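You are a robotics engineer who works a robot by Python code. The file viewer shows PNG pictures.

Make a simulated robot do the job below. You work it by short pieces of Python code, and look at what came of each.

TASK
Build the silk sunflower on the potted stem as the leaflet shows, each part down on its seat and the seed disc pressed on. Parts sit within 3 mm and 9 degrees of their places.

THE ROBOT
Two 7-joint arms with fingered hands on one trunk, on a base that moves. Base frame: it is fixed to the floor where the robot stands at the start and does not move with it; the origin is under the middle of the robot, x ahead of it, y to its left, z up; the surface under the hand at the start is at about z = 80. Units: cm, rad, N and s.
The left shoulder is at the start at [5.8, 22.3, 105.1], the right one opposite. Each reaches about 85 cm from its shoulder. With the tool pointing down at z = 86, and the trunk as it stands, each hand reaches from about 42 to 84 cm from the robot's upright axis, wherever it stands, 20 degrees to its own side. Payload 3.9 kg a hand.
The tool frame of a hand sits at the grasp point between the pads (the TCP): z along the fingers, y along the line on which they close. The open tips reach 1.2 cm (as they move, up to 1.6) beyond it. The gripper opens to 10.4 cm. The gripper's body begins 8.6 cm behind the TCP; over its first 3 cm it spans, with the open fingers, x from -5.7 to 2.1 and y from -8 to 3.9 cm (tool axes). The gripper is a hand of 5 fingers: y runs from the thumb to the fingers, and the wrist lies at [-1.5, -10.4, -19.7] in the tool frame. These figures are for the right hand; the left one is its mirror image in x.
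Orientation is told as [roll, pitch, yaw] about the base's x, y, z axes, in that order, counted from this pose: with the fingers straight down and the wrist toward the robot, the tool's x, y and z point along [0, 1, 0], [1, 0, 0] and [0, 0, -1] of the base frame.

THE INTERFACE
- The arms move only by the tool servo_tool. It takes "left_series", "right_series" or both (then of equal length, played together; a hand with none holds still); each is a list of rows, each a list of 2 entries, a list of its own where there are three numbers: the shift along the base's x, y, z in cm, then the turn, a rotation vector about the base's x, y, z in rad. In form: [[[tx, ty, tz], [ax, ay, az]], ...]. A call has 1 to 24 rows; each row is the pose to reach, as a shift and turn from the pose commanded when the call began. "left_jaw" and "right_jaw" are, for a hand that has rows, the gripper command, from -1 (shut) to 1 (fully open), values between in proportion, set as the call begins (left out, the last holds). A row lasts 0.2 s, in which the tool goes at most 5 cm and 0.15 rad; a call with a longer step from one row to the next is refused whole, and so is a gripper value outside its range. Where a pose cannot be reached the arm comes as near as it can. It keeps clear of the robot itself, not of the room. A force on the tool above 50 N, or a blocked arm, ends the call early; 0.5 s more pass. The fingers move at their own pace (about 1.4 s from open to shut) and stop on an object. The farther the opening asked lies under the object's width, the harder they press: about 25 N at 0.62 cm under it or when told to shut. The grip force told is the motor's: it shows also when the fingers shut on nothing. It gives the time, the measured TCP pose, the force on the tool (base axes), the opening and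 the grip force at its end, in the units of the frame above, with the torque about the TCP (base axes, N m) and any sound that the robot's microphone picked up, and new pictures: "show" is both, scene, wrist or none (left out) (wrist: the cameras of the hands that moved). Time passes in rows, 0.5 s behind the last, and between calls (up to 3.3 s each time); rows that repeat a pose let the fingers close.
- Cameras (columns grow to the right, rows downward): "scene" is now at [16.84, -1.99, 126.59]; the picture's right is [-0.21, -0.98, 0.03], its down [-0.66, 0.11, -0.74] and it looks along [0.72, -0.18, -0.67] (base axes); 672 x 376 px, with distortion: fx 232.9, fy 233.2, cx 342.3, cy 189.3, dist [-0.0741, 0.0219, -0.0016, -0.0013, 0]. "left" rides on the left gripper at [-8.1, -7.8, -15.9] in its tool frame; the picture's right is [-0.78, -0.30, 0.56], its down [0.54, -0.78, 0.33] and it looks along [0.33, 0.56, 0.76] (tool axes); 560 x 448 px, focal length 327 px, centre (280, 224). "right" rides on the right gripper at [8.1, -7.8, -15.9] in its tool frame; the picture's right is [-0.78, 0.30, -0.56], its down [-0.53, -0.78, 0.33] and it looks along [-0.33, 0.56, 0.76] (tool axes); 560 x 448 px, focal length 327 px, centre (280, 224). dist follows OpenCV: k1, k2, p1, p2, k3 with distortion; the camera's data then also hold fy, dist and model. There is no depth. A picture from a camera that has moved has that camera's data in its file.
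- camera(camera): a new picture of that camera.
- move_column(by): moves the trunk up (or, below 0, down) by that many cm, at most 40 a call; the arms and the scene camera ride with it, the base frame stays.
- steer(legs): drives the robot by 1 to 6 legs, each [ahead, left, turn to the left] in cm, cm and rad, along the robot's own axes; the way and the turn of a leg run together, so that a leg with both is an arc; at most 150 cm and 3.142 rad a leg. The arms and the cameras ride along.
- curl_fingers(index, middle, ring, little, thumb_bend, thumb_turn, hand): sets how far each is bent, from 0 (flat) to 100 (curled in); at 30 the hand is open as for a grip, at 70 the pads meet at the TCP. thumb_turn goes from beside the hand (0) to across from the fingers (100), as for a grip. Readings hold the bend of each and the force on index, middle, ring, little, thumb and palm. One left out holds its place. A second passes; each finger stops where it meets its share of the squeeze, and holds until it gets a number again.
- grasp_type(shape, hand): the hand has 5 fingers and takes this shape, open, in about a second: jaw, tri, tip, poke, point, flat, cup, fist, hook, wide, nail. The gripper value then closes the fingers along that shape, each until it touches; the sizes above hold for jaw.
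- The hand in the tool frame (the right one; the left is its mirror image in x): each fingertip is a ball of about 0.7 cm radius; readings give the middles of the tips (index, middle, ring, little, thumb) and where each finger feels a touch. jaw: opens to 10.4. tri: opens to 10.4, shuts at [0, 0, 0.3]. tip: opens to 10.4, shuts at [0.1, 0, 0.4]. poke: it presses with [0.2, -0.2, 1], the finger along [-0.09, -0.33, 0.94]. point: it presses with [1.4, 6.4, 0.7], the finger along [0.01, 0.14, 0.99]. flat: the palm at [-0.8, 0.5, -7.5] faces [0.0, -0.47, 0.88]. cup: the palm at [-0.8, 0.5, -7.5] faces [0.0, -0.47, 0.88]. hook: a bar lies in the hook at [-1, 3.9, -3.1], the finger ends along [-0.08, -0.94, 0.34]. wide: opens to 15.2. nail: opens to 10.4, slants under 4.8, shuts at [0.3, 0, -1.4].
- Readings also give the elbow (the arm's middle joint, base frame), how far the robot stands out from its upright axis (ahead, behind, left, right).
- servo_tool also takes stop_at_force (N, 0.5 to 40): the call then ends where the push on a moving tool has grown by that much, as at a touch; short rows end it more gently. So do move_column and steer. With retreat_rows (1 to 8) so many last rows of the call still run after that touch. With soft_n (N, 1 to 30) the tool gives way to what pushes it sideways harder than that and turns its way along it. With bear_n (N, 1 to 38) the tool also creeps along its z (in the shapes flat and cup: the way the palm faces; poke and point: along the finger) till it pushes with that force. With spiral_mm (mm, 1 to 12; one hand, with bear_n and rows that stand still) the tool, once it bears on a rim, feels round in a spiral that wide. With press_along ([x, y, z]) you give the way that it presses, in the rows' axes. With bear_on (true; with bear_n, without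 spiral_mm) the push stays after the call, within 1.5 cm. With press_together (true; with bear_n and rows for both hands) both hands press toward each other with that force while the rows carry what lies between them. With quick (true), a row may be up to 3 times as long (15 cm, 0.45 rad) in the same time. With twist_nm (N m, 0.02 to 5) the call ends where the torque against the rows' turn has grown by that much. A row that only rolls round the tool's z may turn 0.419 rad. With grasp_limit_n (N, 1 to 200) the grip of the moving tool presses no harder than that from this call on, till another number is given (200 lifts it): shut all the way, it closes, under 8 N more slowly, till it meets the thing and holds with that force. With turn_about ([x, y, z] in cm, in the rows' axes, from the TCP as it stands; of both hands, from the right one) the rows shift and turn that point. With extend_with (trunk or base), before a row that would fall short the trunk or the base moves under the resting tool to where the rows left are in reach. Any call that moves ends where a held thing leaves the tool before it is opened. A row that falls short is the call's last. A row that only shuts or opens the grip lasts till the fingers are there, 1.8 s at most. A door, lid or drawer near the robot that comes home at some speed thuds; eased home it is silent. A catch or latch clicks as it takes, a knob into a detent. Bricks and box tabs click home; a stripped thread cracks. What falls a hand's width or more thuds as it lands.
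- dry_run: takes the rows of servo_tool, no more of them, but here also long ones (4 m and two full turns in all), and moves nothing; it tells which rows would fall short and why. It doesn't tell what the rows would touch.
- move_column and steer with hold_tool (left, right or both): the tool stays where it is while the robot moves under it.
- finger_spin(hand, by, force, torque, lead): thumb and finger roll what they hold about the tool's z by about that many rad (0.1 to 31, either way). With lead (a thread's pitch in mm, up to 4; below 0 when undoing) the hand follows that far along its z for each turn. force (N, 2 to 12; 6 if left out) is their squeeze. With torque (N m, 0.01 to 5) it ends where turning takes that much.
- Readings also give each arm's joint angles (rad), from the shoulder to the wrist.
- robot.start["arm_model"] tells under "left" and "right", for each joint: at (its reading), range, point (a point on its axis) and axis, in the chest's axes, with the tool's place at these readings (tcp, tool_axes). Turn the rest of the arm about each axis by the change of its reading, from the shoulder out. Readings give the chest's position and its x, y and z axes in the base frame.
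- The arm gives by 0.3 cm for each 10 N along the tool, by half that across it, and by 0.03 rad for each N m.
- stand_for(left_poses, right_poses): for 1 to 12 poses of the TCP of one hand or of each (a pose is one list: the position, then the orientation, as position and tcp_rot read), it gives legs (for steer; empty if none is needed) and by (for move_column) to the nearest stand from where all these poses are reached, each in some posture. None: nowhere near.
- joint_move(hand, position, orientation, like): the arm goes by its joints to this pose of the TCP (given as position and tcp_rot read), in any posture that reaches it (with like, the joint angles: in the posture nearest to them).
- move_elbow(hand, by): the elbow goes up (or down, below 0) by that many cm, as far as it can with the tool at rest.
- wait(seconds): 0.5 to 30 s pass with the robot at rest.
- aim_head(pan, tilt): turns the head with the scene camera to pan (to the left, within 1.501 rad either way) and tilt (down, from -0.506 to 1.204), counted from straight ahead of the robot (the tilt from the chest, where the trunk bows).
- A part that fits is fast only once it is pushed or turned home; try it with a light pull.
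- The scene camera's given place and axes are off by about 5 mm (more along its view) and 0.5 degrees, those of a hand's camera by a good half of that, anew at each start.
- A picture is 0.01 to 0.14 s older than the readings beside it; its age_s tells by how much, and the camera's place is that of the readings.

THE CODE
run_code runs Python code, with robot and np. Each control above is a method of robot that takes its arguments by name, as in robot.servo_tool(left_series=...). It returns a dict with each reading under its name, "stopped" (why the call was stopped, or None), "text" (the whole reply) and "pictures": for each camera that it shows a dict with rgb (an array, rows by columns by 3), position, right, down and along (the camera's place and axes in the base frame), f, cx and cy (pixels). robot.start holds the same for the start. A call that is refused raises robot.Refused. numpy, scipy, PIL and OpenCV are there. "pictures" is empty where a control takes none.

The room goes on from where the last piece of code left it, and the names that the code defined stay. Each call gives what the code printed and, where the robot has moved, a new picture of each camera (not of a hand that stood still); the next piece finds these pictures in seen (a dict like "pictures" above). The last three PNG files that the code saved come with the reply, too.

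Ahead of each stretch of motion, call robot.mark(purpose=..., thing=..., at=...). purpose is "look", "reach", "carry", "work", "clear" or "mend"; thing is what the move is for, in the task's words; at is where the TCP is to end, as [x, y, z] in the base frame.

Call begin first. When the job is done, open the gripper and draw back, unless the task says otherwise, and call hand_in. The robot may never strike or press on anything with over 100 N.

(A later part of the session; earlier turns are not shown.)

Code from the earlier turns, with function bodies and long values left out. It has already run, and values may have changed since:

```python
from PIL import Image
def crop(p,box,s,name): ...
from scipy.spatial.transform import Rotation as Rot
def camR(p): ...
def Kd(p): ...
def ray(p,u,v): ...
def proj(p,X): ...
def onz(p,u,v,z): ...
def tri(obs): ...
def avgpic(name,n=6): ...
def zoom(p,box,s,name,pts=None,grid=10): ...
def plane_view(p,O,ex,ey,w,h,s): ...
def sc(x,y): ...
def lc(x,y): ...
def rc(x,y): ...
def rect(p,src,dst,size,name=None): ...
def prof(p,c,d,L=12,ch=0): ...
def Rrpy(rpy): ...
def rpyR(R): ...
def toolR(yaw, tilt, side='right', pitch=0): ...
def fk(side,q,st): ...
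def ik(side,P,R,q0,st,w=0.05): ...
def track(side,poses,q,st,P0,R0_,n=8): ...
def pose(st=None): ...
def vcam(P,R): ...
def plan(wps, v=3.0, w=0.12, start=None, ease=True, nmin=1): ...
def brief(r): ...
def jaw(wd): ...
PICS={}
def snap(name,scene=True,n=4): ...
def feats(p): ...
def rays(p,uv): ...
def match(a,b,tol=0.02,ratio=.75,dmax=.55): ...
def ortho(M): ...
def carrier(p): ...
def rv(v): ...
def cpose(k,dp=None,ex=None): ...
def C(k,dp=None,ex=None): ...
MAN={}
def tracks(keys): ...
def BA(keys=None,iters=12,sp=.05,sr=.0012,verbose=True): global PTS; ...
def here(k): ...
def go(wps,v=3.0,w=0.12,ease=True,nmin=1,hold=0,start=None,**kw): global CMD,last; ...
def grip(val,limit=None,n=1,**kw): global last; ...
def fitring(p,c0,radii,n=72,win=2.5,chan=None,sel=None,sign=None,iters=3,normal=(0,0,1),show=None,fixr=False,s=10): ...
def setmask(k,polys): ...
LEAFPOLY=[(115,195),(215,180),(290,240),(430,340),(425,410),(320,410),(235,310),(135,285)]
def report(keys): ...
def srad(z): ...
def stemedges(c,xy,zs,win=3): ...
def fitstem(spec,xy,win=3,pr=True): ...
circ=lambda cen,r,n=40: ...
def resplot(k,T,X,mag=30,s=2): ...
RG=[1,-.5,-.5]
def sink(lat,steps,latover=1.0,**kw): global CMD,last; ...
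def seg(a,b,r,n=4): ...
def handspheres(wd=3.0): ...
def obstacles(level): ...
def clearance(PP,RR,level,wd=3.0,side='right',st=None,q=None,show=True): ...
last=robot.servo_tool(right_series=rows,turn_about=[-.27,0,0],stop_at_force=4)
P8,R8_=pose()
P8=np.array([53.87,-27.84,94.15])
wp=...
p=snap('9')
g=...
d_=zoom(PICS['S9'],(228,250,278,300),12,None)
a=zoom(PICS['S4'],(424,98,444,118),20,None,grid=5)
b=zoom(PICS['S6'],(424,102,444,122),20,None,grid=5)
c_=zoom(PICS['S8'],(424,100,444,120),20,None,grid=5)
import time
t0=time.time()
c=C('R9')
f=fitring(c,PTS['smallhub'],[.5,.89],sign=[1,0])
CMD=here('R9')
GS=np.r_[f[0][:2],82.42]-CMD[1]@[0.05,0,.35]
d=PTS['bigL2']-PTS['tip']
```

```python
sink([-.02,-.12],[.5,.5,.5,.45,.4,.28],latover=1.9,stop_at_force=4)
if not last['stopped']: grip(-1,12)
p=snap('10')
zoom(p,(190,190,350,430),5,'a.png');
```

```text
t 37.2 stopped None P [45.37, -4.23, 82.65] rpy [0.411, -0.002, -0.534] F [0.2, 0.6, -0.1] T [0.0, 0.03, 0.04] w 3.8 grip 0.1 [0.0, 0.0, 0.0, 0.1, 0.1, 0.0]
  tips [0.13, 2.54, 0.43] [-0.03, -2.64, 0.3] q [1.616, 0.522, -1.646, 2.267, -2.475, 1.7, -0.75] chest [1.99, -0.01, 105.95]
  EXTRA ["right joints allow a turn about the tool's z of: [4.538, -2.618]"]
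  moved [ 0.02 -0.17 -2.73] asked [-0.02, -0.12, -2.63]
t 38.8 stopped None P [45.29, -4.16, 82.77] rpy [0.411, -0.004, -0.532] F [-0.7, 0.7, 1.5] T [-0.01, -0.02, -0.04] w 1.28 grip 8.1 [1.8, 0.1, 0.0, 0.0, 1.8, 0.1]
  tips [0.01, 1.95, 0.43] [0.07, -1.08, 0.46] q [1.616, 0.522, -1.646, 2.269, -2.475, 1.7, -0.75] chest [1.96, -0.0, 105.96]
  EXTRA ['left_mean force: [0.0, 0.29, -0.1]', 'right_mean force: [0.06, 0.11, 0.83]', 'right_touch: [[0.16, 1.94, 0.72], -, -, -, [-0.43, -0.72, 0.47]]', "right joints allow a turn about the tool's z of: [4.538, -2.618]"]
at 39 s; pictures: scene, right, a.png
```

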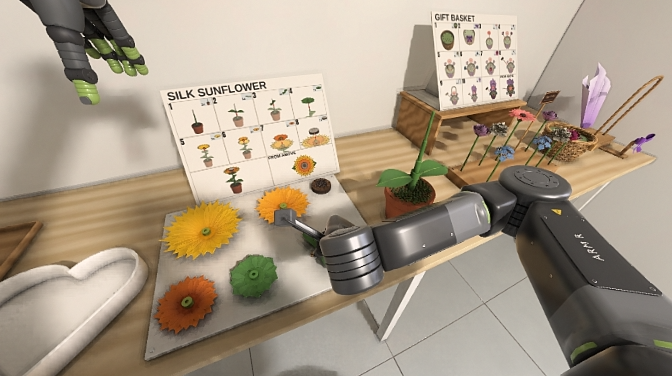

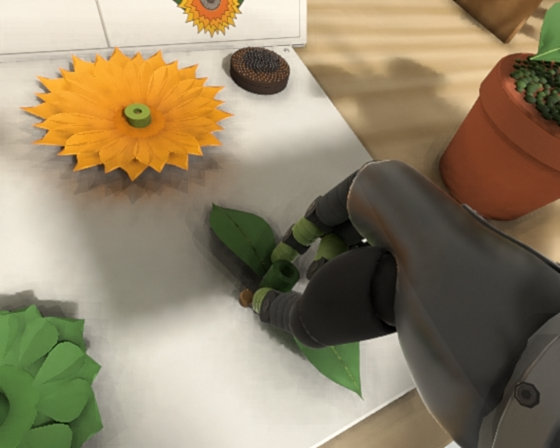

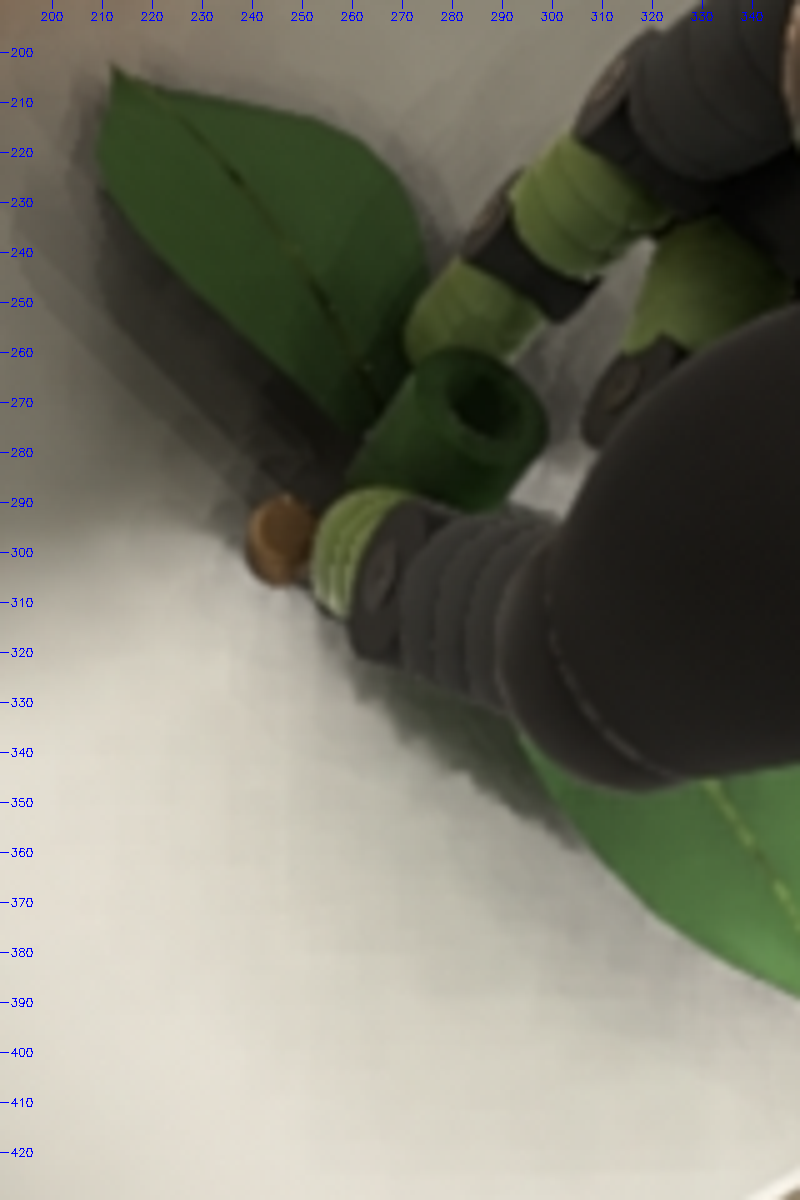

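```python
robot.mark(purpose='mend',thing='small pair of leaves',at=[45.3,-4.2,84.3])
last=robot.servo_tool(right_series=[[[0,0,0],[0,0,0]],[[0,0,.2],[0,0,0]],[[0,0,.6],[0,0,0]],[[0,0,1.1],[0,0,0]],[[0,0,1.6],[0,0,0]]],right_jaw=jaw(3.6)); brief(last)
p=snap('11')
zoom(p,(190,190,360,440),5,'a.png');
```

```text
t 41.1 stopped None P [45.34, -4.2, 84.36] rpy [0.41, -0.002, -0.532] F [-0.2, -0.6, -0.4] T [-0.01, -0.03, 0.02] w 3.76 grip 0.0 [0.1, 0.0, 0.1, 0.0, 0.0, 0.0]
  tips [0.0, 2.43, 0.39] [0.09, -2.68, 0.33] q [1.646, 0.525, -1.613, 2.276, -2.428, 1.716, -0.764] chest [1.99, -0.01, 105.95]
  EXTRA ["right joints allow a turn about the tool's z of: [4.538, -2.618]"]
at 41 s; pictures: scene, right, a.png
```

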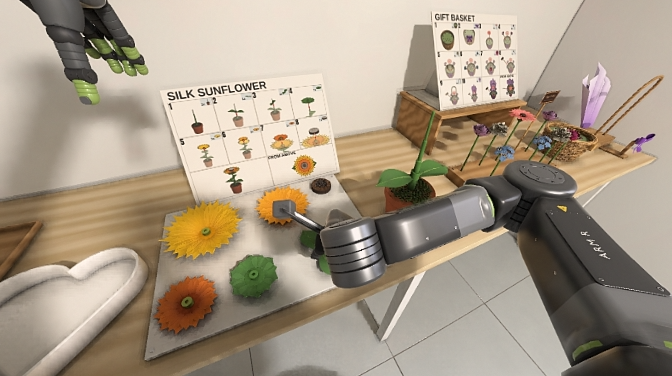

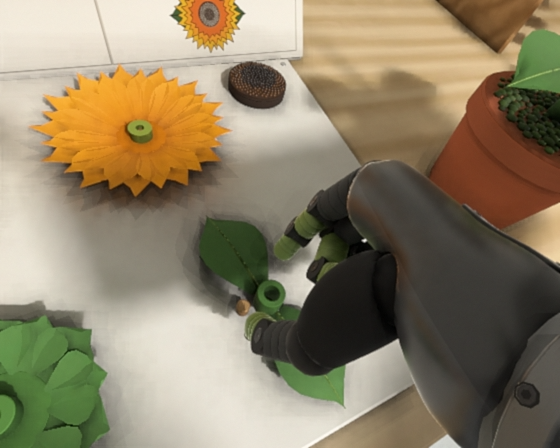

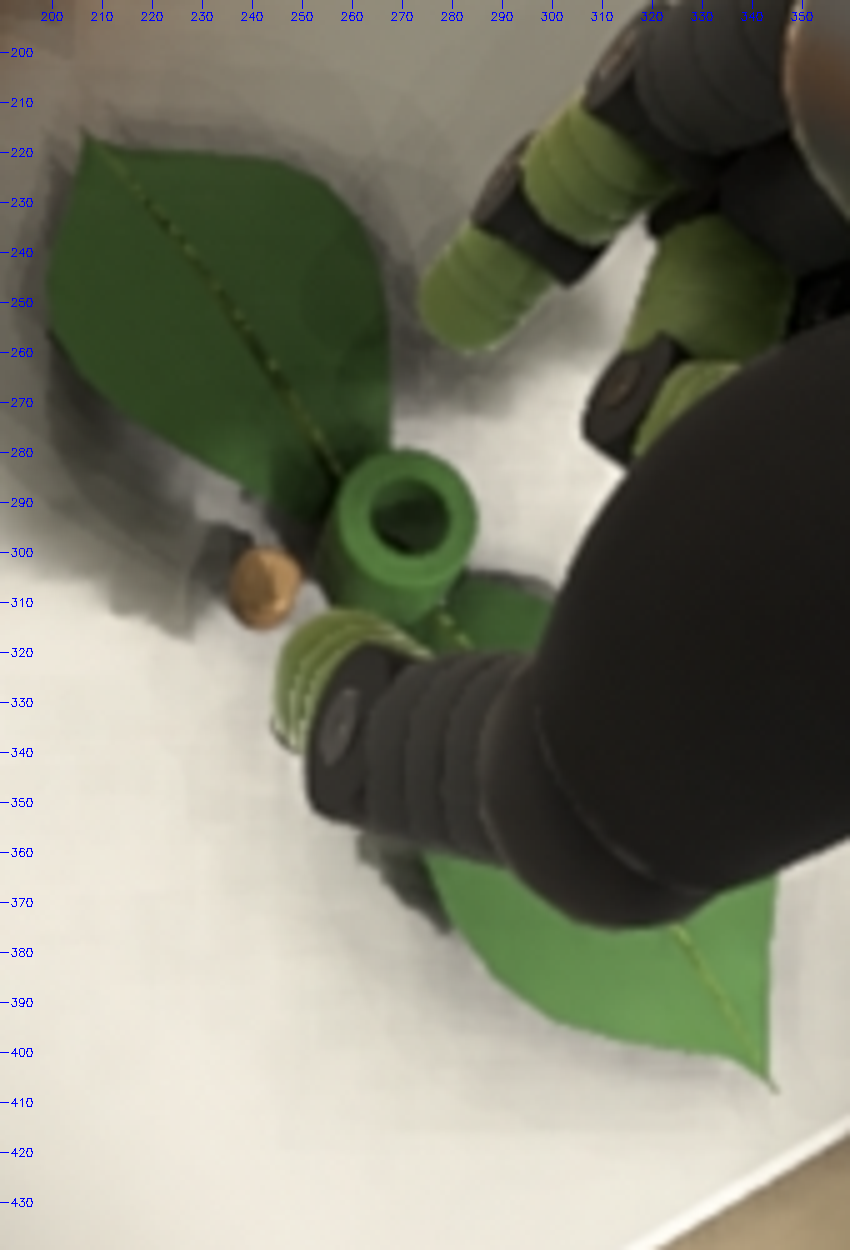

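```python
SLP=[(195,200),(280,205),(300,290),(365,330),(370,415),(290,405),(195,290)]
for k in ('10','11'):
    setmask('R'+k,[SLP]); PICS.pop('S'+k)
T,X=BA(verbose=['R10','R11'],sp=.08,sr=.0015,iters=8)
c=C('R11'); f=fitring(c,onz(c,271.3,292.7,83.0),[.5,.89],sign=[1,0]); print(f)
a_,b_=onz(c,206,215.5,81.7),onz(c,344,406,81.7); d=a_-b_; SAX=np.degrees(np.arctan2(d[1],d[0])); print(a_,b_,SAX)
d=PTS['pegsmall']-f[0]; print('peg',np.degrees(np.arctan2(d[1],d[0])),np.linalg.norm(d[:2]))
SH=f[0]
RSM=toolR(-50,24); GS=np.r_[SH[:2],82.42]-RSM@[0.05,0,.35]
CMD=here('R11')
for yw in (-60,-68,-76):
    Rp=toolR(yw,24)
    rows=[[(np.array([53.6,-27.8,112.5])-CMD[0]).tolist(),Rot.from_matrix(Rp@CMD[1].T).as_rotvec().tolist()],[(np.array([53.6,-27.8,99.2])-CMD[0]).tolist(),Rot.from_matrix(Rp@CMD[1].T).as_rotvec().tolist()]]
    print(yw,robot.dry_run(right_series=rows)['text'].split('\n')[:-1])
Rp=toolR(-68,24)
wp=[(GS+[0,0,4],RSM),([46,-7,101],toolR(-55,24)),([48.5,-15,111.5],toolR(-62,24)),([53.6,-27.8,114],Rp),([53.6,-27.8,99.2],Rp)]
rows,PP,RR=plan(wp,v=4,start=(GS,RSM)); clearance(PP,RR,1,wd=1.8);
```

```text
right [-0.063 -0.198  0.049] [-1.976 -0.541 -3.678] sd [0.074 0.06  0.124] [1.015 0.853 1.763]
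left [-0.177 -0.396 -0.206] [-0.568 -1.622  2.987] sd [0.11  0.114 0.144] [1.777 1.693 2.152]
scene [-0.479  0.136 -0.231] [-11.185   7.111  -3.755] sd [0.107 0.126 0.122] [1.128 1.672 1.474]
R10 107 60 0.31 [-0.015  0.028  0.001] [-0.321 -1.738 -1.146]
R11 152 98 0.19 [-0.033  0.023 -0.014] [ 0.138  0.064 -0.347]
bighub [ 51.199 -11.975  83.098] [0.52, 0.13, 0.22, 0.24]
smallhub [45.47  -4.089 83.003] [0.55, 0.24, 0.24, 0.07, 0.14]
bigtipF [61.251 -9.763 81.938] [0.51, 0.23]
bigtipN [ 41.06  -14.162  81.456] [0.23, 0.18]
screwFR [ 72.103 -11.671  81.069] [0.13, 0.29, 0.21, 0.31]
screwNR [ 40.783 -18.292  81.221] [0.13, 0.4]
leafletframe [ 74.796 -13.875  81.145] [0.1, 0.1, 0.19, 0.13]
traycorner [ 73.203 -12.454  81.087] [0.14, 0.17, 0.44]
orangehub [60.864  3.345 82.028] [0.08, 0.15, 0.12]
yellowhub [55.487 21.64  81.951] [0.27, 0.17]
redhub [38.688 21.74  82.009] [1.08, 0.38]
tip [ 53.564 -27.83  109.092] [0.1, 0.5, 0.36, 2.18, 1.87, 2.29]
sh3 [ 53.617 -27.831 102.75 ] [0.18, 0.27]
pegbig [ 51.209 -11.973  81.758] [0.14, 0.22]
smalltipF [52.92  -2.507 81.633] [0.47, 0.57, 1.34]
smalltipN [38.207 -5.651 81.648] [0.08, 0.14]
pegsmall [45.146 -2.533 81.796] [0.27, 0.27, 0.31]
bigL [ 52.312 -17.792  93.759] [0.09, 0.54]
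calyxhub [41.554  9.437 83.302] [0.07, 0.48]
bigL2 [ 51.744 -17.57   93.433] [0.2, 1.86, 0.15]
(array([45.274, -4.222, 83.   ]), array([0.502, 0.893]), np.float64(0.0072597852533964335), array([271.449, 292.888]))
[52.147 -1.006 81.7  ] [38.395 -7.349 81.7  ] 24.761930161569612
peg 94.31552207570184 1.6937904994470014
-60 ['every row is in reach']
-68 ['every row is in reach']
-76 ['every row is in reach']
[45.1 -4.3 84.7] [ 24.   0. -50.] hand 10.1 arm 9.3 ik 0.0 [ 1.64  0.37 -1.6   2.19 -2.33  1.99 -0.45] el [ 37. -32. 102.]
[45.1 -4.3 87. ] [ 24.   0. -50.] hand 9.7 arm 9.1 ik 0.0 [ 1.71  0.37 -1.58  2.19 -2.25  1.99 -0.44] el [ 37. -32. 105.]
[45.2 -4.5 89.7] [ 24.   0. -51.] hand 9.1 arm 9.1 ik 0.0 [ 1.8   0.36 -1.57  2.19 -2.15  1.99 -0.42] el [ 37. -32. 107.]
[45.3 -4.9 92.6] [ 24.   0. -52.] hand 8.8 arm 9.6 ik 0.0 [ 1.88  0.37 -1.54  2.18 -2.05  1.99 -0.42] el [ 37. -32. 110.]
[45.5 -5.5 95.7] [ 24.   0. -53.] hand 9.3 arm 10.7 ik 0.0 [ 1.97  0.39 -1.52  2.16 -1.96  1.99 -0.44] el [ 36. -33. 113.]
[45.8 -6.3 98.9] [ 24.   0. -54.] hand 10.2 arm 12.3 ik 0.0 [ 2.05  0.41 -1.49  2.13 -1.88  1.99 -0.47] el [ 35. -34. 115.]
[ 46.1  -7.3 101.9] [ 24.   0. -56.] hand 11.3 arm 14.3 ik 0.0 [ 2.13  0.43 -1.48  2.09 -1.81  1.99 -0.51] el [ 34. -34. 117.]
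[ 46.6  -9.  105.3] [ 24.   0. -57.] hand 12.5 arm 16.8 ik 0.0 [ 2.21  0.47 -1.48  2.03 -1.75  1.99 -0.57] el [ 32. -35. 119.]
[ 47.3 -11.3 108.5] [ 24.   0. -59.] hand 12.6 arm 19.5 ik 0.0 [ 2.29  0.52 -1.49  1.98 -1.7   1.99 -0.65] el [ 31. -37. 121.]
[ 48.1 -13.8 110.9] [ 24.   0. -61.] hand 10.8 arm 20.8 ik 0.0 [ 2.35  0.57 -1.51  1.93 -1.69  1.99 -0.73] el [ 29. -38. 122.]
[ 49.2 -16.8 112.1] [ 24.  -0. -63.] hand 8.6 arm 21.0 ik 0.0 [ 2.37  0.63 -1.52  1.89 -1.71  1.99 -0.81] el [ 28. -40. 122.]
[ 50.8 -21.  113. ] [ 24.   0. -64.] hand 5.4 arm 20.6 ik 0.0 [ 2.37  0.71 -1.54  1.85 -1.76  1.97 -0.92] el [ 27. -42. 121.]
[ 52.5 -25.1 113.6] [ 24.   0. -66.] hand 3.1 arm 19.8 ik 0.0 [ 2.38  0.78 -1.56  1.79 -1.81  1.94 -1.03] el [ 25. -44. 120.]
[ 53.5 -27.5 114. ] [ 24.   0. -67.] hand 3.4 arm 19.4 ik 0.0 [ 2.38  0.81 -1.58  1.74 -1.84  1.92 -1.09] el [ 25. -45. 120.]
[ 53.6 -27.8 113.7] [ 24.   0. -68.] hand 3.2 arm 19.1 ik 0.0 [ 2.37  0.81 -1.58  1.74 -1.84  1.92 -1.08] el [ 25. -45. 120.]
[ 53.6 -27.8 111.9] [ 24.   0. -68.] hand 1.6 arm 17.8 ik 0.0 [ 2.35  0.83 -1.59  1.79 -1.86  1.91 -1.05] el [ 25. -45. 119.]
[ 53.6 -27.8 109.1] [ 24.   0. -68.] hand 0.2 arm 15.8 ik 0.0 [ 2.3   0.86 -1.61  1.85 -1.88  1.88 -1.  ] el [ 25. -46. 118.]
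[ 53.6 -27.8 105.7] [ 24.   0. -68.] hand 0.2 arm 13.6 ik 0.0 [ 2.25  0.89 -1.64  1.92 -1.92  1.84 -0.94] el [ 25. -46. 116.]
[ 53.6 -27.8 102.3] [ 24.   0. -68.] hand 0.2 arm 11.3 ik 0.0 [ 2.2   0.91 -1.67  1.97 -1.96  1.8  -0.89] el [ 25. -47. 115.]
[ 53.6 -27.8  99.2] [ 24.   0. -68.] hand 0.2 arm 9.6 ik 0.0 [ 2.15  0.93 -1.7   2.02 -2.01  1.77 -0.84] el [ 25. -47. 114.]
at 41 s; pictures: scene
```

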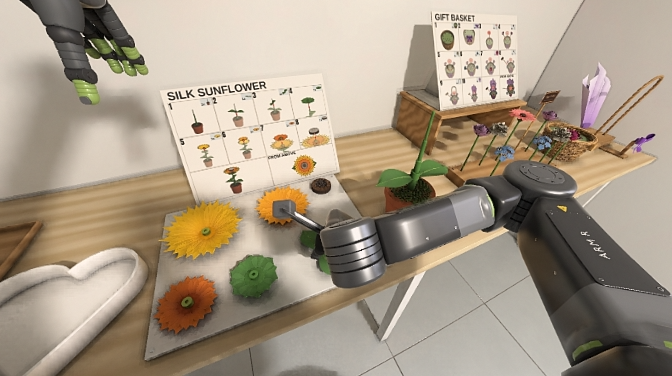

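```python
RSM=toolR(-55,24); GS=np.r_[SH[:2],82.5]-RSM@[0.05,0,.35]
robot.mark(purpose='mend',thing='small pair of leaves',at=GS.round(1).tolist())
go([(GS+[0,0,1.45],RSM),(GS,RSM)],v=.45,w=.11,ease=False,stop_at_force=4)
p=snap('12',scene=False); setmask('R12',[[(130,200),(280,205),(300,290),(400,300),(400,415),(290,405),(130,290)]])
c=C('R12'); f=fitring(c,SH,[.5,.89],sign=[1,0],win=4); f=fitring(c,f[0],[.5,.89],sign=[1,0]); print(f)
print('hub at pad height, tool frame',c['R'].T@(f[0]-[0,0,.5]-c['P']))
zoom(p,(150,190,360,400),5,'a.png');
```

```text
t 43.3 stopped None P [45.0, -4.37, 82.71] rpy [0.419, -0.004, -0.967] F [-0.6, 1.1, -0.6] T [-0.04, 0.01, 0.02] w 3.76 grip 0.0 [0.0, 0.1, 0.0, 0.0, 0.0, 0.1]
  tips [0.0, 2.43, 0.39] [0.09, -2.68, 0.33] q [1.841, 0.278, -1.866, 2.145, -2.168, 1.829, -0.169] chest [1.89, 0.14, 106.23]
  EXTRA ["right joints allow a turn about the tool's z of: [4.014, -1.047]"]
  cmd [45.12  -4.33  82.799] [ 0.419  0.    -0.96 ]
(array([45.228, -4.204, 83.   ]), array([0.508, 0.886]), np.float64(0.008536321926746804), array([272.856, 279.394]))
hub at pad height, tool frame [0.097 0.005 0.32 ]
at 43 s; pictures: scene, right, a.png
```

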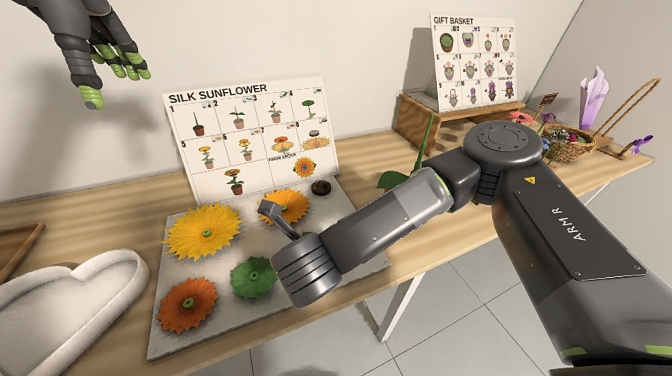

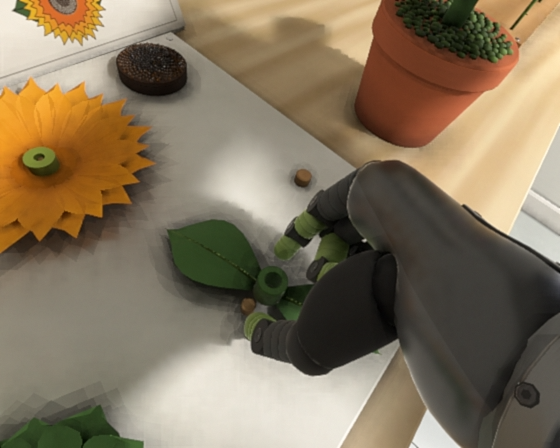

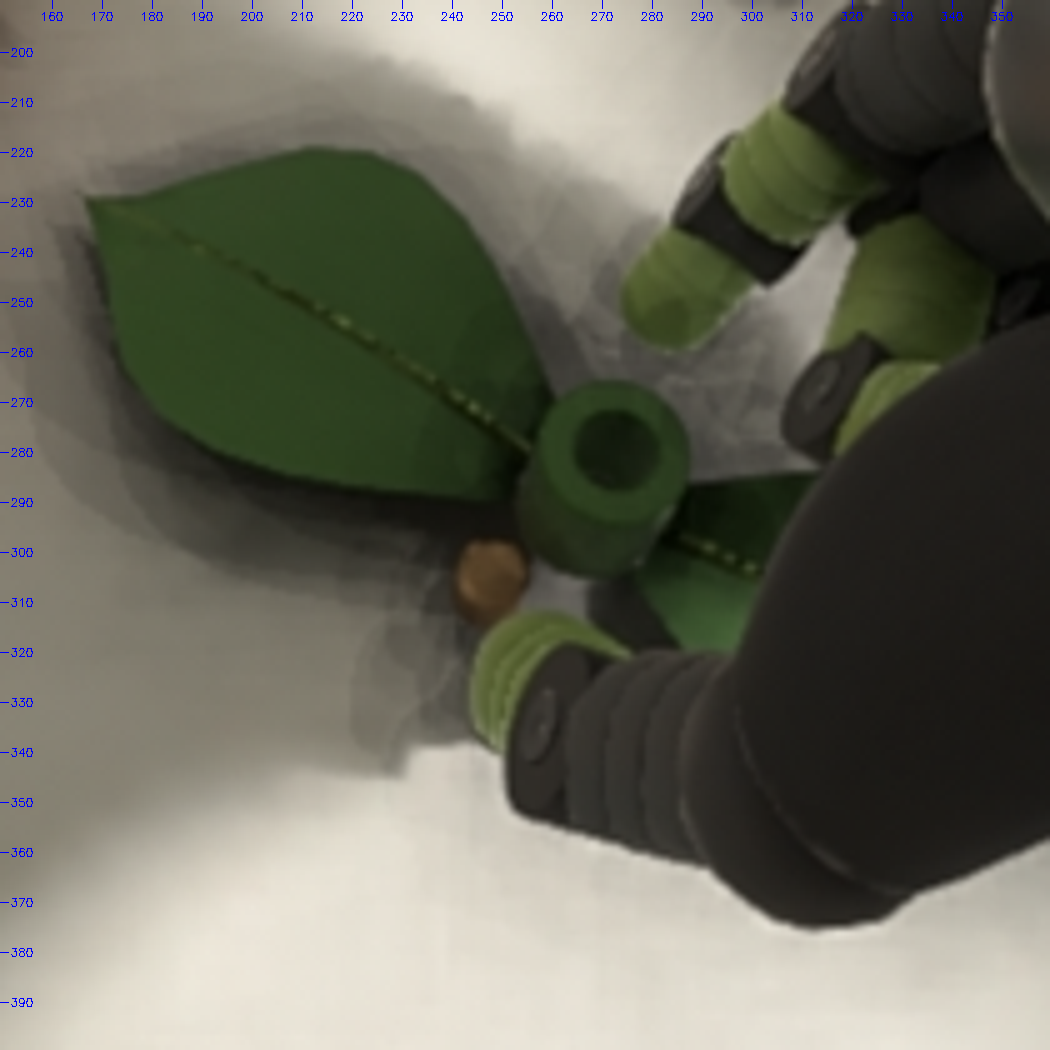

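```python
grip(-1,12)
p=snap('13',scene=False); setmask('R13',[[(130,190),(280,195),(300,290),(400,300),(400,415),(290,405),(130,290)]])
zoom(p,(150,190,360,400),5,'a.png');
```

```text
t 44.8 stopped None P [44.99, -4.38, 82.75] rpy [0.419, -0.004, -0.967] F [-0.2, -0.3, -0.4] T [-0.01, -0.02, -0.01] w 1.3 grip 12.1 [9.2, 0.0, 0.0, 0.1, 9.2, 0.0]
  tips [0.15, 0.9, 0.4] [0.01, -1.7, 0.29] q [1.843, 0.279, -1.866, 2.147, -2.166, 1.829, -0.171] chest [1.89, 0.14, 106.23]
  EXTRA ['left_mean force: [-0.15, -0.03, 0.21]', 'right_mean force: [-0.08, 0.01, 0.09]', 'right_touch: [[0.19, 0.52, 0.41], -, -, -, [0.11, -1.22, 0.28]]', "right joints allow a turn about the tool's z of: [4.014, -1.047]"]
at 45 s; pictures: scene, right, a.png
```

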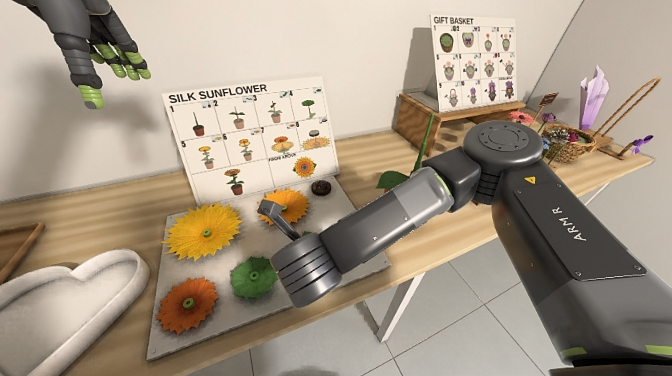

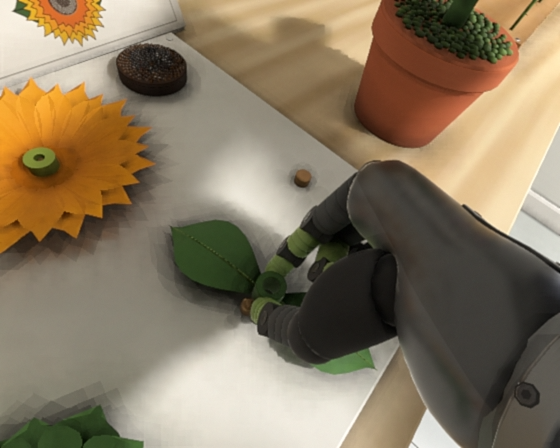

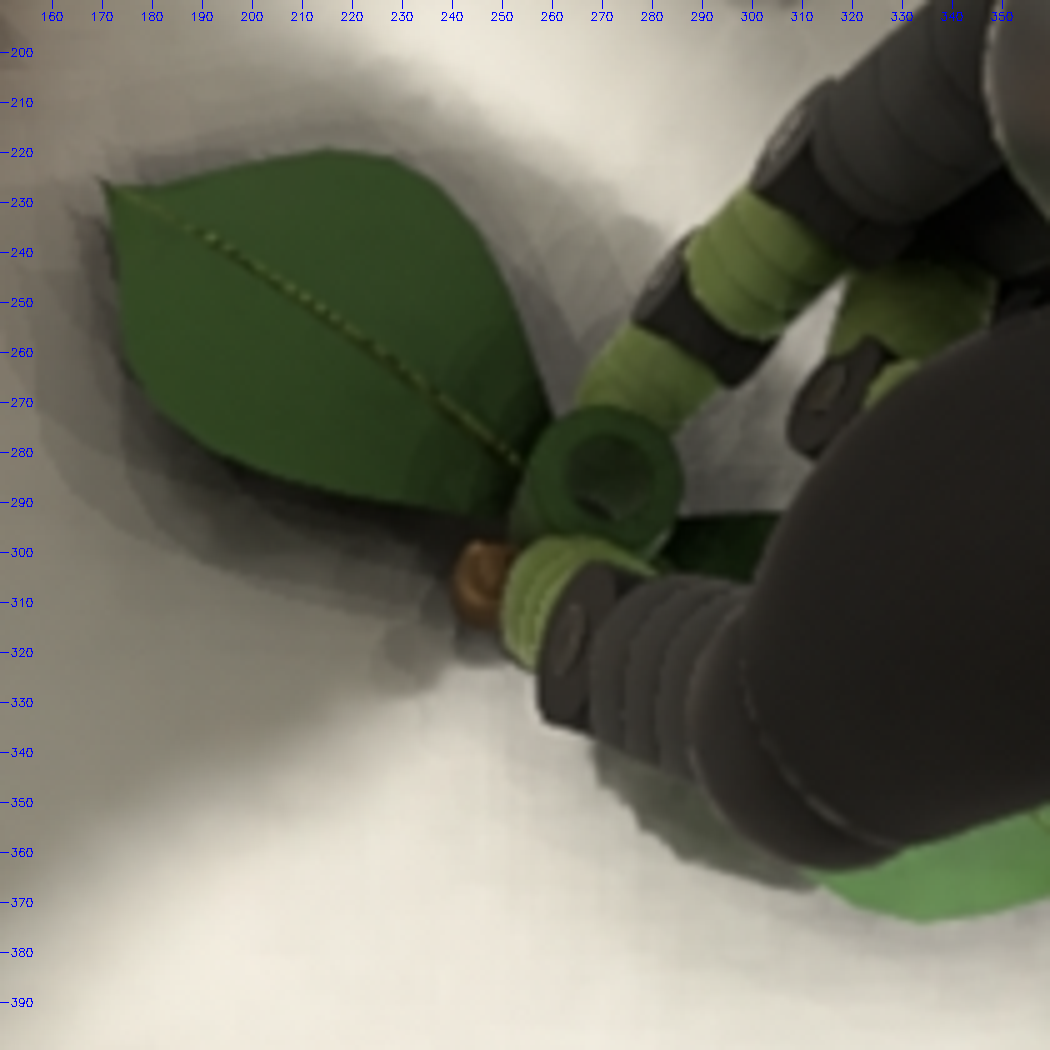

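```python
T,X=BA(verbose=['R12','R13'],sp=.08,sr=.0015,iters=8) if False else (T,X)
c=C('R13'); f=fitring(c,onz(c,271.3,284.8,83.05),[.5,.89],sign=[1,0],win=2,show='a.png',s=16); print(f)
a_,b_=onz(c,170.3,225.5,81.7),onz(c,374,368.5,81.7); d=a_-b_; SAX=np.degrees(np.arctan2(d[1],d[0])); print(a_,b_,(a_+b_)/2,SAX)
HUB=c['R'].T@(f[0]-c['P']); print(HUB)
CMD=(c['P'],c['R'])
yaw=np.degrees(rpyR(c['R'])[2])+(11.5-SAX); print(yaw)
Rp=toolR(yaw,24); STEM=np.array([53.57,-27.83])
HOV=np.r_[STEM,109.35+1.85+1.3]-Rp@HUB
wp=[(CMD[0]+[0,0,4],CMD[1]),([46,-7,101],toolR(-57,24)),([48.5,-15,112],toolR(-60,24)),(HOV+[-.5,1.5,3.2],Rp),(HOV+[0,0,2.2],Rp),(HOV,Rp)]
rows,PP,RR=plan(wp,v=3.6,start=CMD); print(len(rows),robot.dry_run(right_series=rows)['text']); print(PP.round(1))
```

```text
(array([44.996, -3.933, 83.05 ]), array([0.533, 0.901]), np.float64(0.010954945848702435), array([271.322, 284.866]))
[52.136 -1.352 81.7  ] [37.95  -6.416 81.7  ] [45.043 -3.884 81.7  ] 19.648302573241697
[ 0.285 -0.35  -0.156]
-63.460522725165504
17 every row is in reach
right fingertips at the last pose, as now bent (base frame): [[54.2, -28.9, 111.9], [50.9, -29.2, 116.3], [49.1, -29.7, 116.5], [47.9, -30.2, 116.6], [52.9, -26.7, 111.9]]
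[[ 45.   -4.3  84.7]
 [ 45.   -4.3  87. ]
 [ 45.1  -4.5  89.7]
 [ 45.2  -4.9  92.6]
 [ 45.5  -5.5  95.7]
 [ 45.8  -6.3  98.9]
 [ 46.1  -7.3 101.9]
 [ 46.6  -8.9 105.1]
 [ 47.2 -10.9 108.2]
 [ 47.9 -13.3 110.8]
 [ 48.8 -15.7 112.4]
 [ 49.8 -18.5 113.6]
 [ 51.  -21.5 114.6]
 [ 52.1 -24.2 115.2]
 [ 53.  -26.6 115.4]
 [ 53.6 -28.2 114.3]
 [ 53.6 -28.2 112.2]]
at 45 s; pictures: scene, a.png
```

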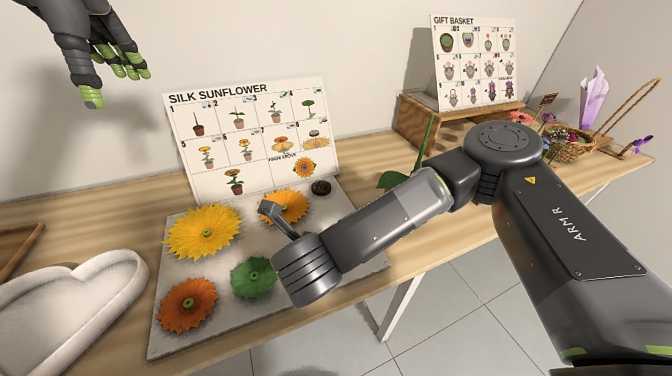

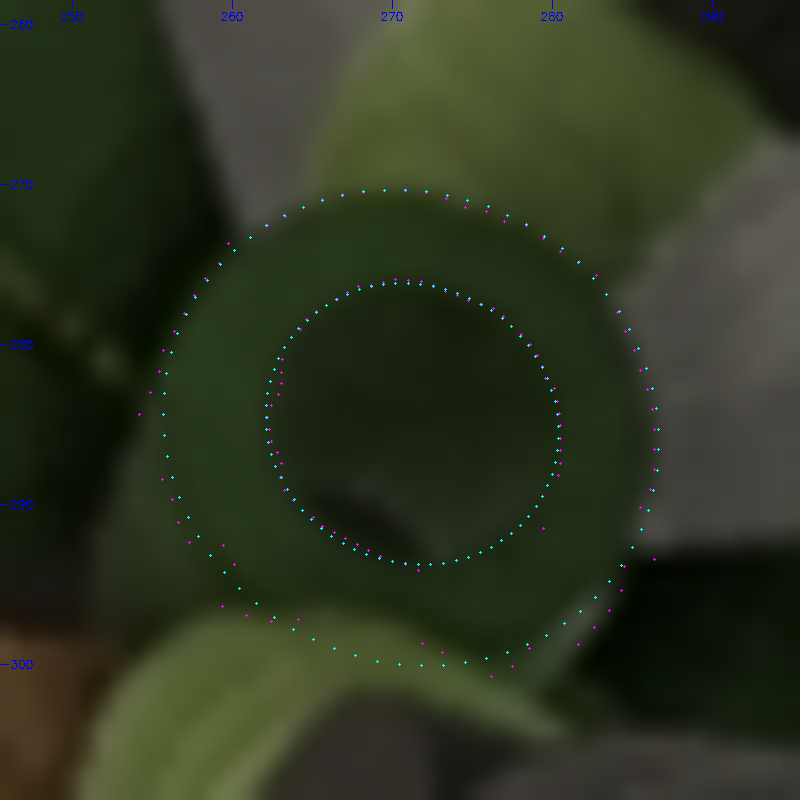

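```python
robot.mark(purpose='carry',thing='small pair of leaves',at=[53.6,-28.2,99.6])
def go2(wps,tail,v=3.6,w=.125,**kw):
    """flowing path, then straight rows down by the amounts in tail"""
    global last,CMD
    rows,PP,RR=plan(wps,v,w,start=CMD); z=0
    for t in tail:
        z+=t; rows.append([(np.array(rows[len(PP)-1][0])-[0,0,z]).tolist(),rows[len(PP)-1][1]])
    assert len(rows)<=24,len(rows)
    last=robot.servo_tool(right_series=rows,**kw); brief(last)
    CMD=(PP[-1]-[0,0,z],RR[-1]) if not last['stopped'] else pose(); print('  cmd',CMD[0],rpyR(CMD[1])); return last
wp=[(CMD[0]+[0,0,4],CMD[1]),([46,-7,101],toolR(-57,24)),([48.5,-15,112],toolR(-60,24)),(HOV+[-.6,1.8,3.2],Rp),(HOV+[0,0,2.4],Rp)]
go2(wp,[1.0,.8,.6])
p=snap('14')
zoom(p,(0,0,560,448),2,'a.png',grid=40); zoom(PICS['S14'],(370,50,500,180),8,'b.png');
```

```text
t 49.8 stopped None P [53.65, -28.08, 112.17] rpy [0.419, -0.002, -1.107] F [-0.2, 0.0, 0.1] T [-0.01, -0.03, 0.01] w 1.06 grip 11.8 [10.7, 0.0, 0.0, 0.0, 10.7, 0.1]
  tips [0.15, 0.9, 0.4] [0.13, -1.69, 0.38] q [2.52, 0.857, -1.805, 1.803, -1.759, 1.747, -1.103] chest [1.77, -0.1, 106.02]
  EXTRA ['right_touch: [[0.05, 0.56, 0.46], -, -, -, [0.19, -1.1, 0.27]]', "right joints allow a turn about the tool's z of: [4.189, -1.571]"]
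  cmd [ 53.55  -28.231 112.241] [ 0.419  0.    -1.108]
at 50 s; pictures: scene, right, a.png, b.png
```

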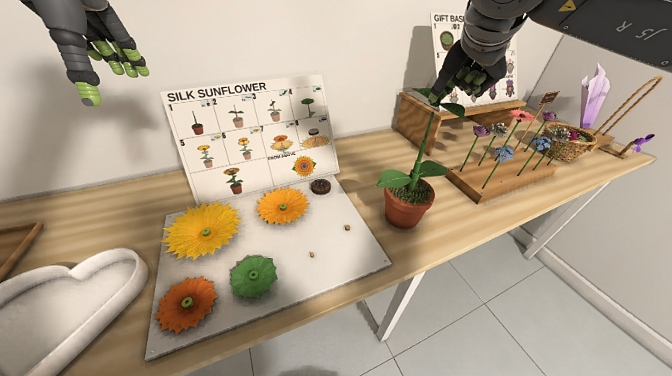

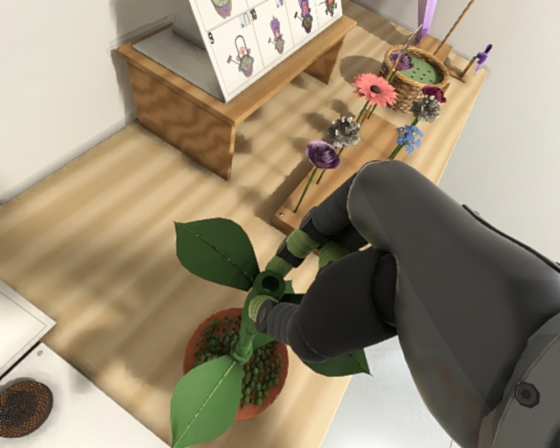

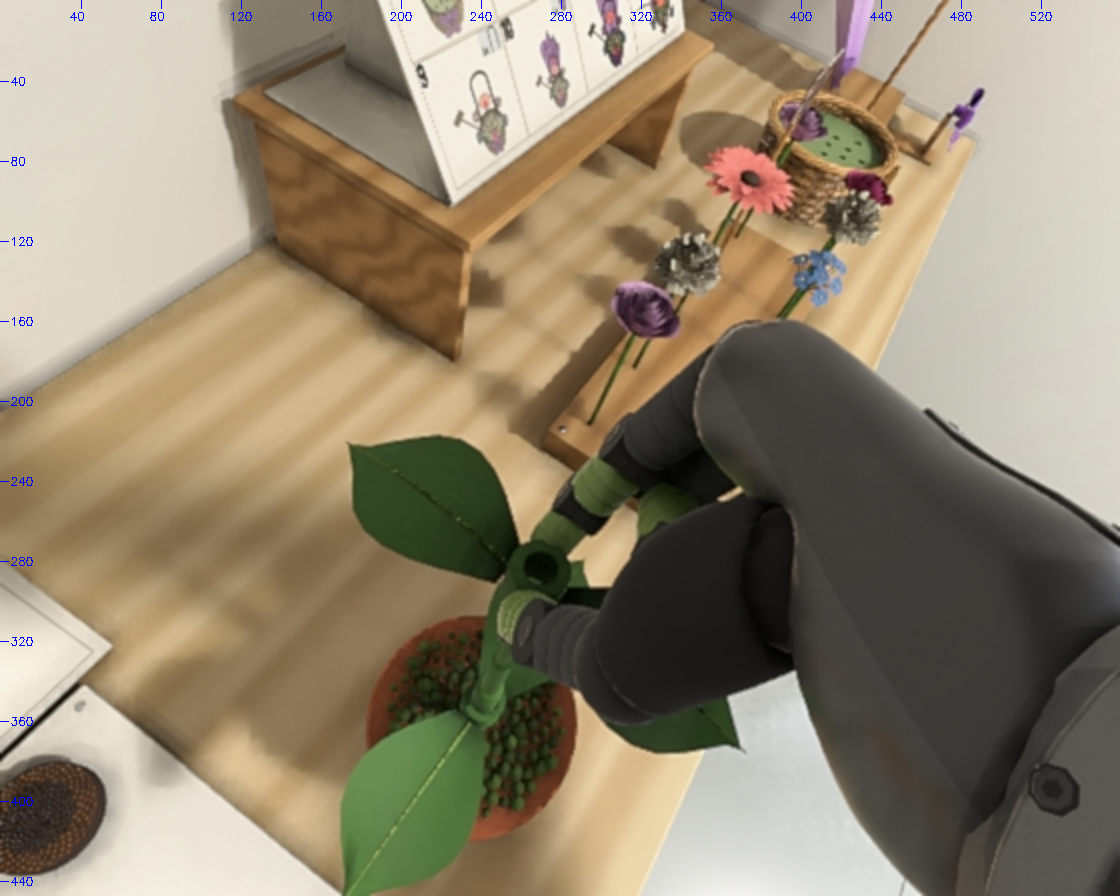

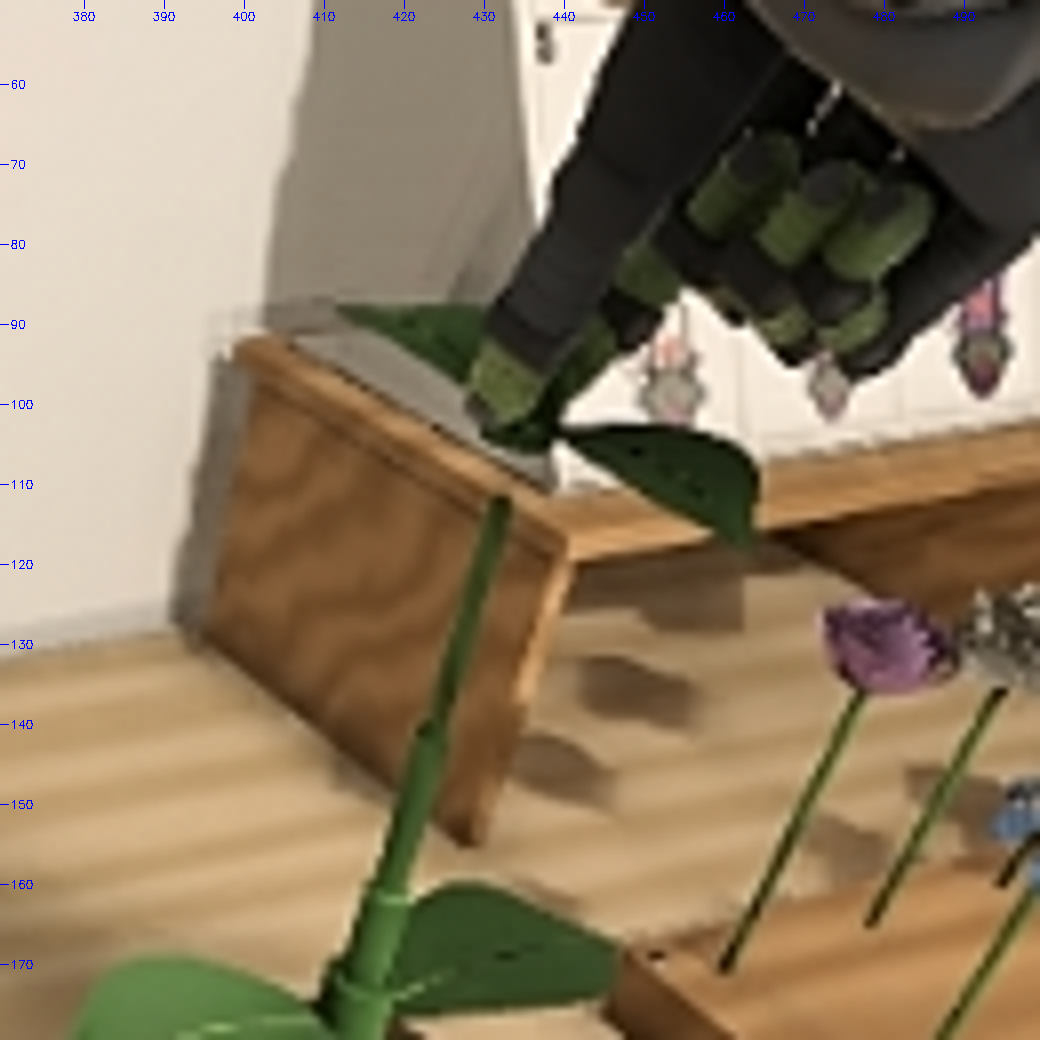

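```python
LEFTH=[(0,0),(160,0),(160,120),(0,150)]
SLH=[(160,210),(255,210),(300,290),(385,330),(385,385),(300,385),(235,310),(165,280)]
setmask('R14',[SLH]); setmask('S14',[[(405,85),(440,0),(672,0),(672,100),(510,80),(470,125),(425,110)],LEFTH])
setmask('R12',[]); PICS['R13']['skip']=True
a=zoom(PICS['R14'],(25,305,75,365),12,None); b=zoom(PICS['R14'],(245,262,295,322),12,None)
Image.fromarray(np.hstack([a,b])).save('b.png')
KEYS=lambda:[k for k in PICS if not PICS[k].get('skip')]
MAN['screwFR'].append(('R14',40.2,352.4)); MAN['leafletframe'].append(('R14',46.8,323.5))
T,X=BA(KEYS(),verbose=['R12','R14','S14'],sp=.08,sr=.0015,iters=8)
report(['R12','R14'])
c=C('R14'); h0=c['P']+c['R']@HUB
f=fitring(c,onz(c,270.5,283.5,h0[2]),[.51,.89],sign=[1,0],win=2); print(f,h0)
a_,b_=onz(c,174,221,h0[2]-1.3),onz(c,371.5,375,h0[2]-1.3); d=a_-b_; print((a_+b_)/2,np.linalg.norm(d),np.degrees(np.arctan2(d[1],d[0])))
print('rim',fitring(c,np.r_[STEM,89.2],[6.05],chan=RG,win=3,sign=[-1],n=120))
for k in ('R4','R5','R6','R7','R8'): print(k,'rim',fitring(C(k),np.r_[STEM,89.2],[6.05],chan=RG,win=3,sign=[-1],n=120)[:2])
s=C('S14'); zoom(s,(405,80,470,130),16,'a.png',pts=proj(s,np.vstack([circ(f[0]-[0,0,1.85],.89),circ(np.r_[STEM,109.1],.27,12),circ(np.r_[STEM,f[0][2]-1.85],.1,12)])));
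```

```text
right [ 0.003 -0.154 -0.006] [-1.642 -1.134 -3.342] sd [0.066 0.049 0.12 ] [0.892 0.733 1.586]
left [-0.19  -0.283 -0.225] [ 0.755 -2.133  3.432] sd [0.105 0.107 0.142] [1.719 1.652 2.056]
scene [-0.556 -0.001 -0.155] [-11.881   8.217  -4.272] sd [0.095 0.115 0.114] [1.019 1.514 1.343]
R12 152 70 1.06 [0.007 0.007 0.045] [-0.85  -1.491  1.921]
R14 214 139 0.25 [ 0.012 -0.047  0.089] [2.523 0.701 1.812]
S14 186 123 0.37 [ 0.018 -0.032 -0.059] [ 0.252 -0.504  0.475]
bighub [ 51.225 -11.962  83.217] [0.59, 0.17, 0.23, 0.26]
smallhub [45.505 -4.083 83.087] [0.72, 0.18, 0.17, 0.06, 0.13]
bigtipF [61.261 -9.762 82.039] [0.49, 0.23]
bigtipN [ 41.1   -14.143  81.564] [0.29, 0.22]
screwFR [ 72.109 -11.686  81.14 ] [0.12, 0.27, 0.22, 0.36, 0.39]
screwNR [ 40.823 -18.249  81.395] [0.14, 0.47]
leafletframe [ 74.841 -13.9    81.184] [0.19, 0.16, 0.36, 0.19, 0.98]
traycorner [ 73.2   -12.458  81.168] [0.16, 0.18, 0.47]
orangehub [60.865  3.324 82.14 ] [0.03, 0.06, 0.05]
yellowhub [55.519 21.574 82.05 ] [0.26, 0.17]
redhub [38.751 21.682 82.124] [1.01, 0.38]
tip [ 53.597 -27.787 109.149] [0.11, 0.47, 0.38, 2.43, 2.08, 2.57]
sh3 [ 53.654 -27.79  102.794] [0.17, 0.27]
pegbig [ 51.23  -11.966  81.841] [0.13, 0.21]
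smalltipF [52.954 -2.512 81.708] [0.47, 0.55, 1.42]
smalltipN [38.255 -5.673 81.792] [0.04, 0.06]
pegsmall [45.185 -2.536 81.902] [0.24, 0.37, 0.3]
bigL [ 52.33  -17.773  93.834] [0.1, 0.73]
calyxhub [41.597  9.395 83.471] [0.07, 0.46]
bigL2 [ 51.764 -17.545  93.51 ] [0.18, 2.01, 0.13]
R12 BA [45.052 -4.316 82.798] read [-0.052 -0.054 -0.088] cam [0.077 0.031 0.009] fk [-0.114  0.128  0.072]
R14 BA [ 53.671 -28.187 112.283] read [-0.021  0.107 -0.113] cam [-0.003  0.037 -0.085] fk [-0.485 -0.005  0.033]
(array([ 53.85 , -27.834, 112.542]), array([0.506, 0.902]), np.float64(0.00797209727071635), array([269.983, 283.543])) [ 53.689 -27.785 112.542]
[ 53.805 -27.759 111.242] 15.169205308908351 8.57675306818878
rim (array([ 53.725, -27.812,  89.2  ]), array([6.149]), np.float64(0.013687963620269805), array([236.999, 358.701]))
R4 rim (array([ 53.643, -27.811,  89.2  ]), array([6.091]))
R5 rim (array([ 53.66, -27.81,  89.2 ]), array([6.087]))
R6 rim (array([ 53.662, -27.796,  89.2  ]), array([6.094]))
R7 rim (array([ 53.652, -27.785,  89.2  ]), array([6.084]))
R8 rim (array([ 53.653, -27.776,  89.2  ]), array([6.09]))
at 50 s; pictures: b.png, a.png
```

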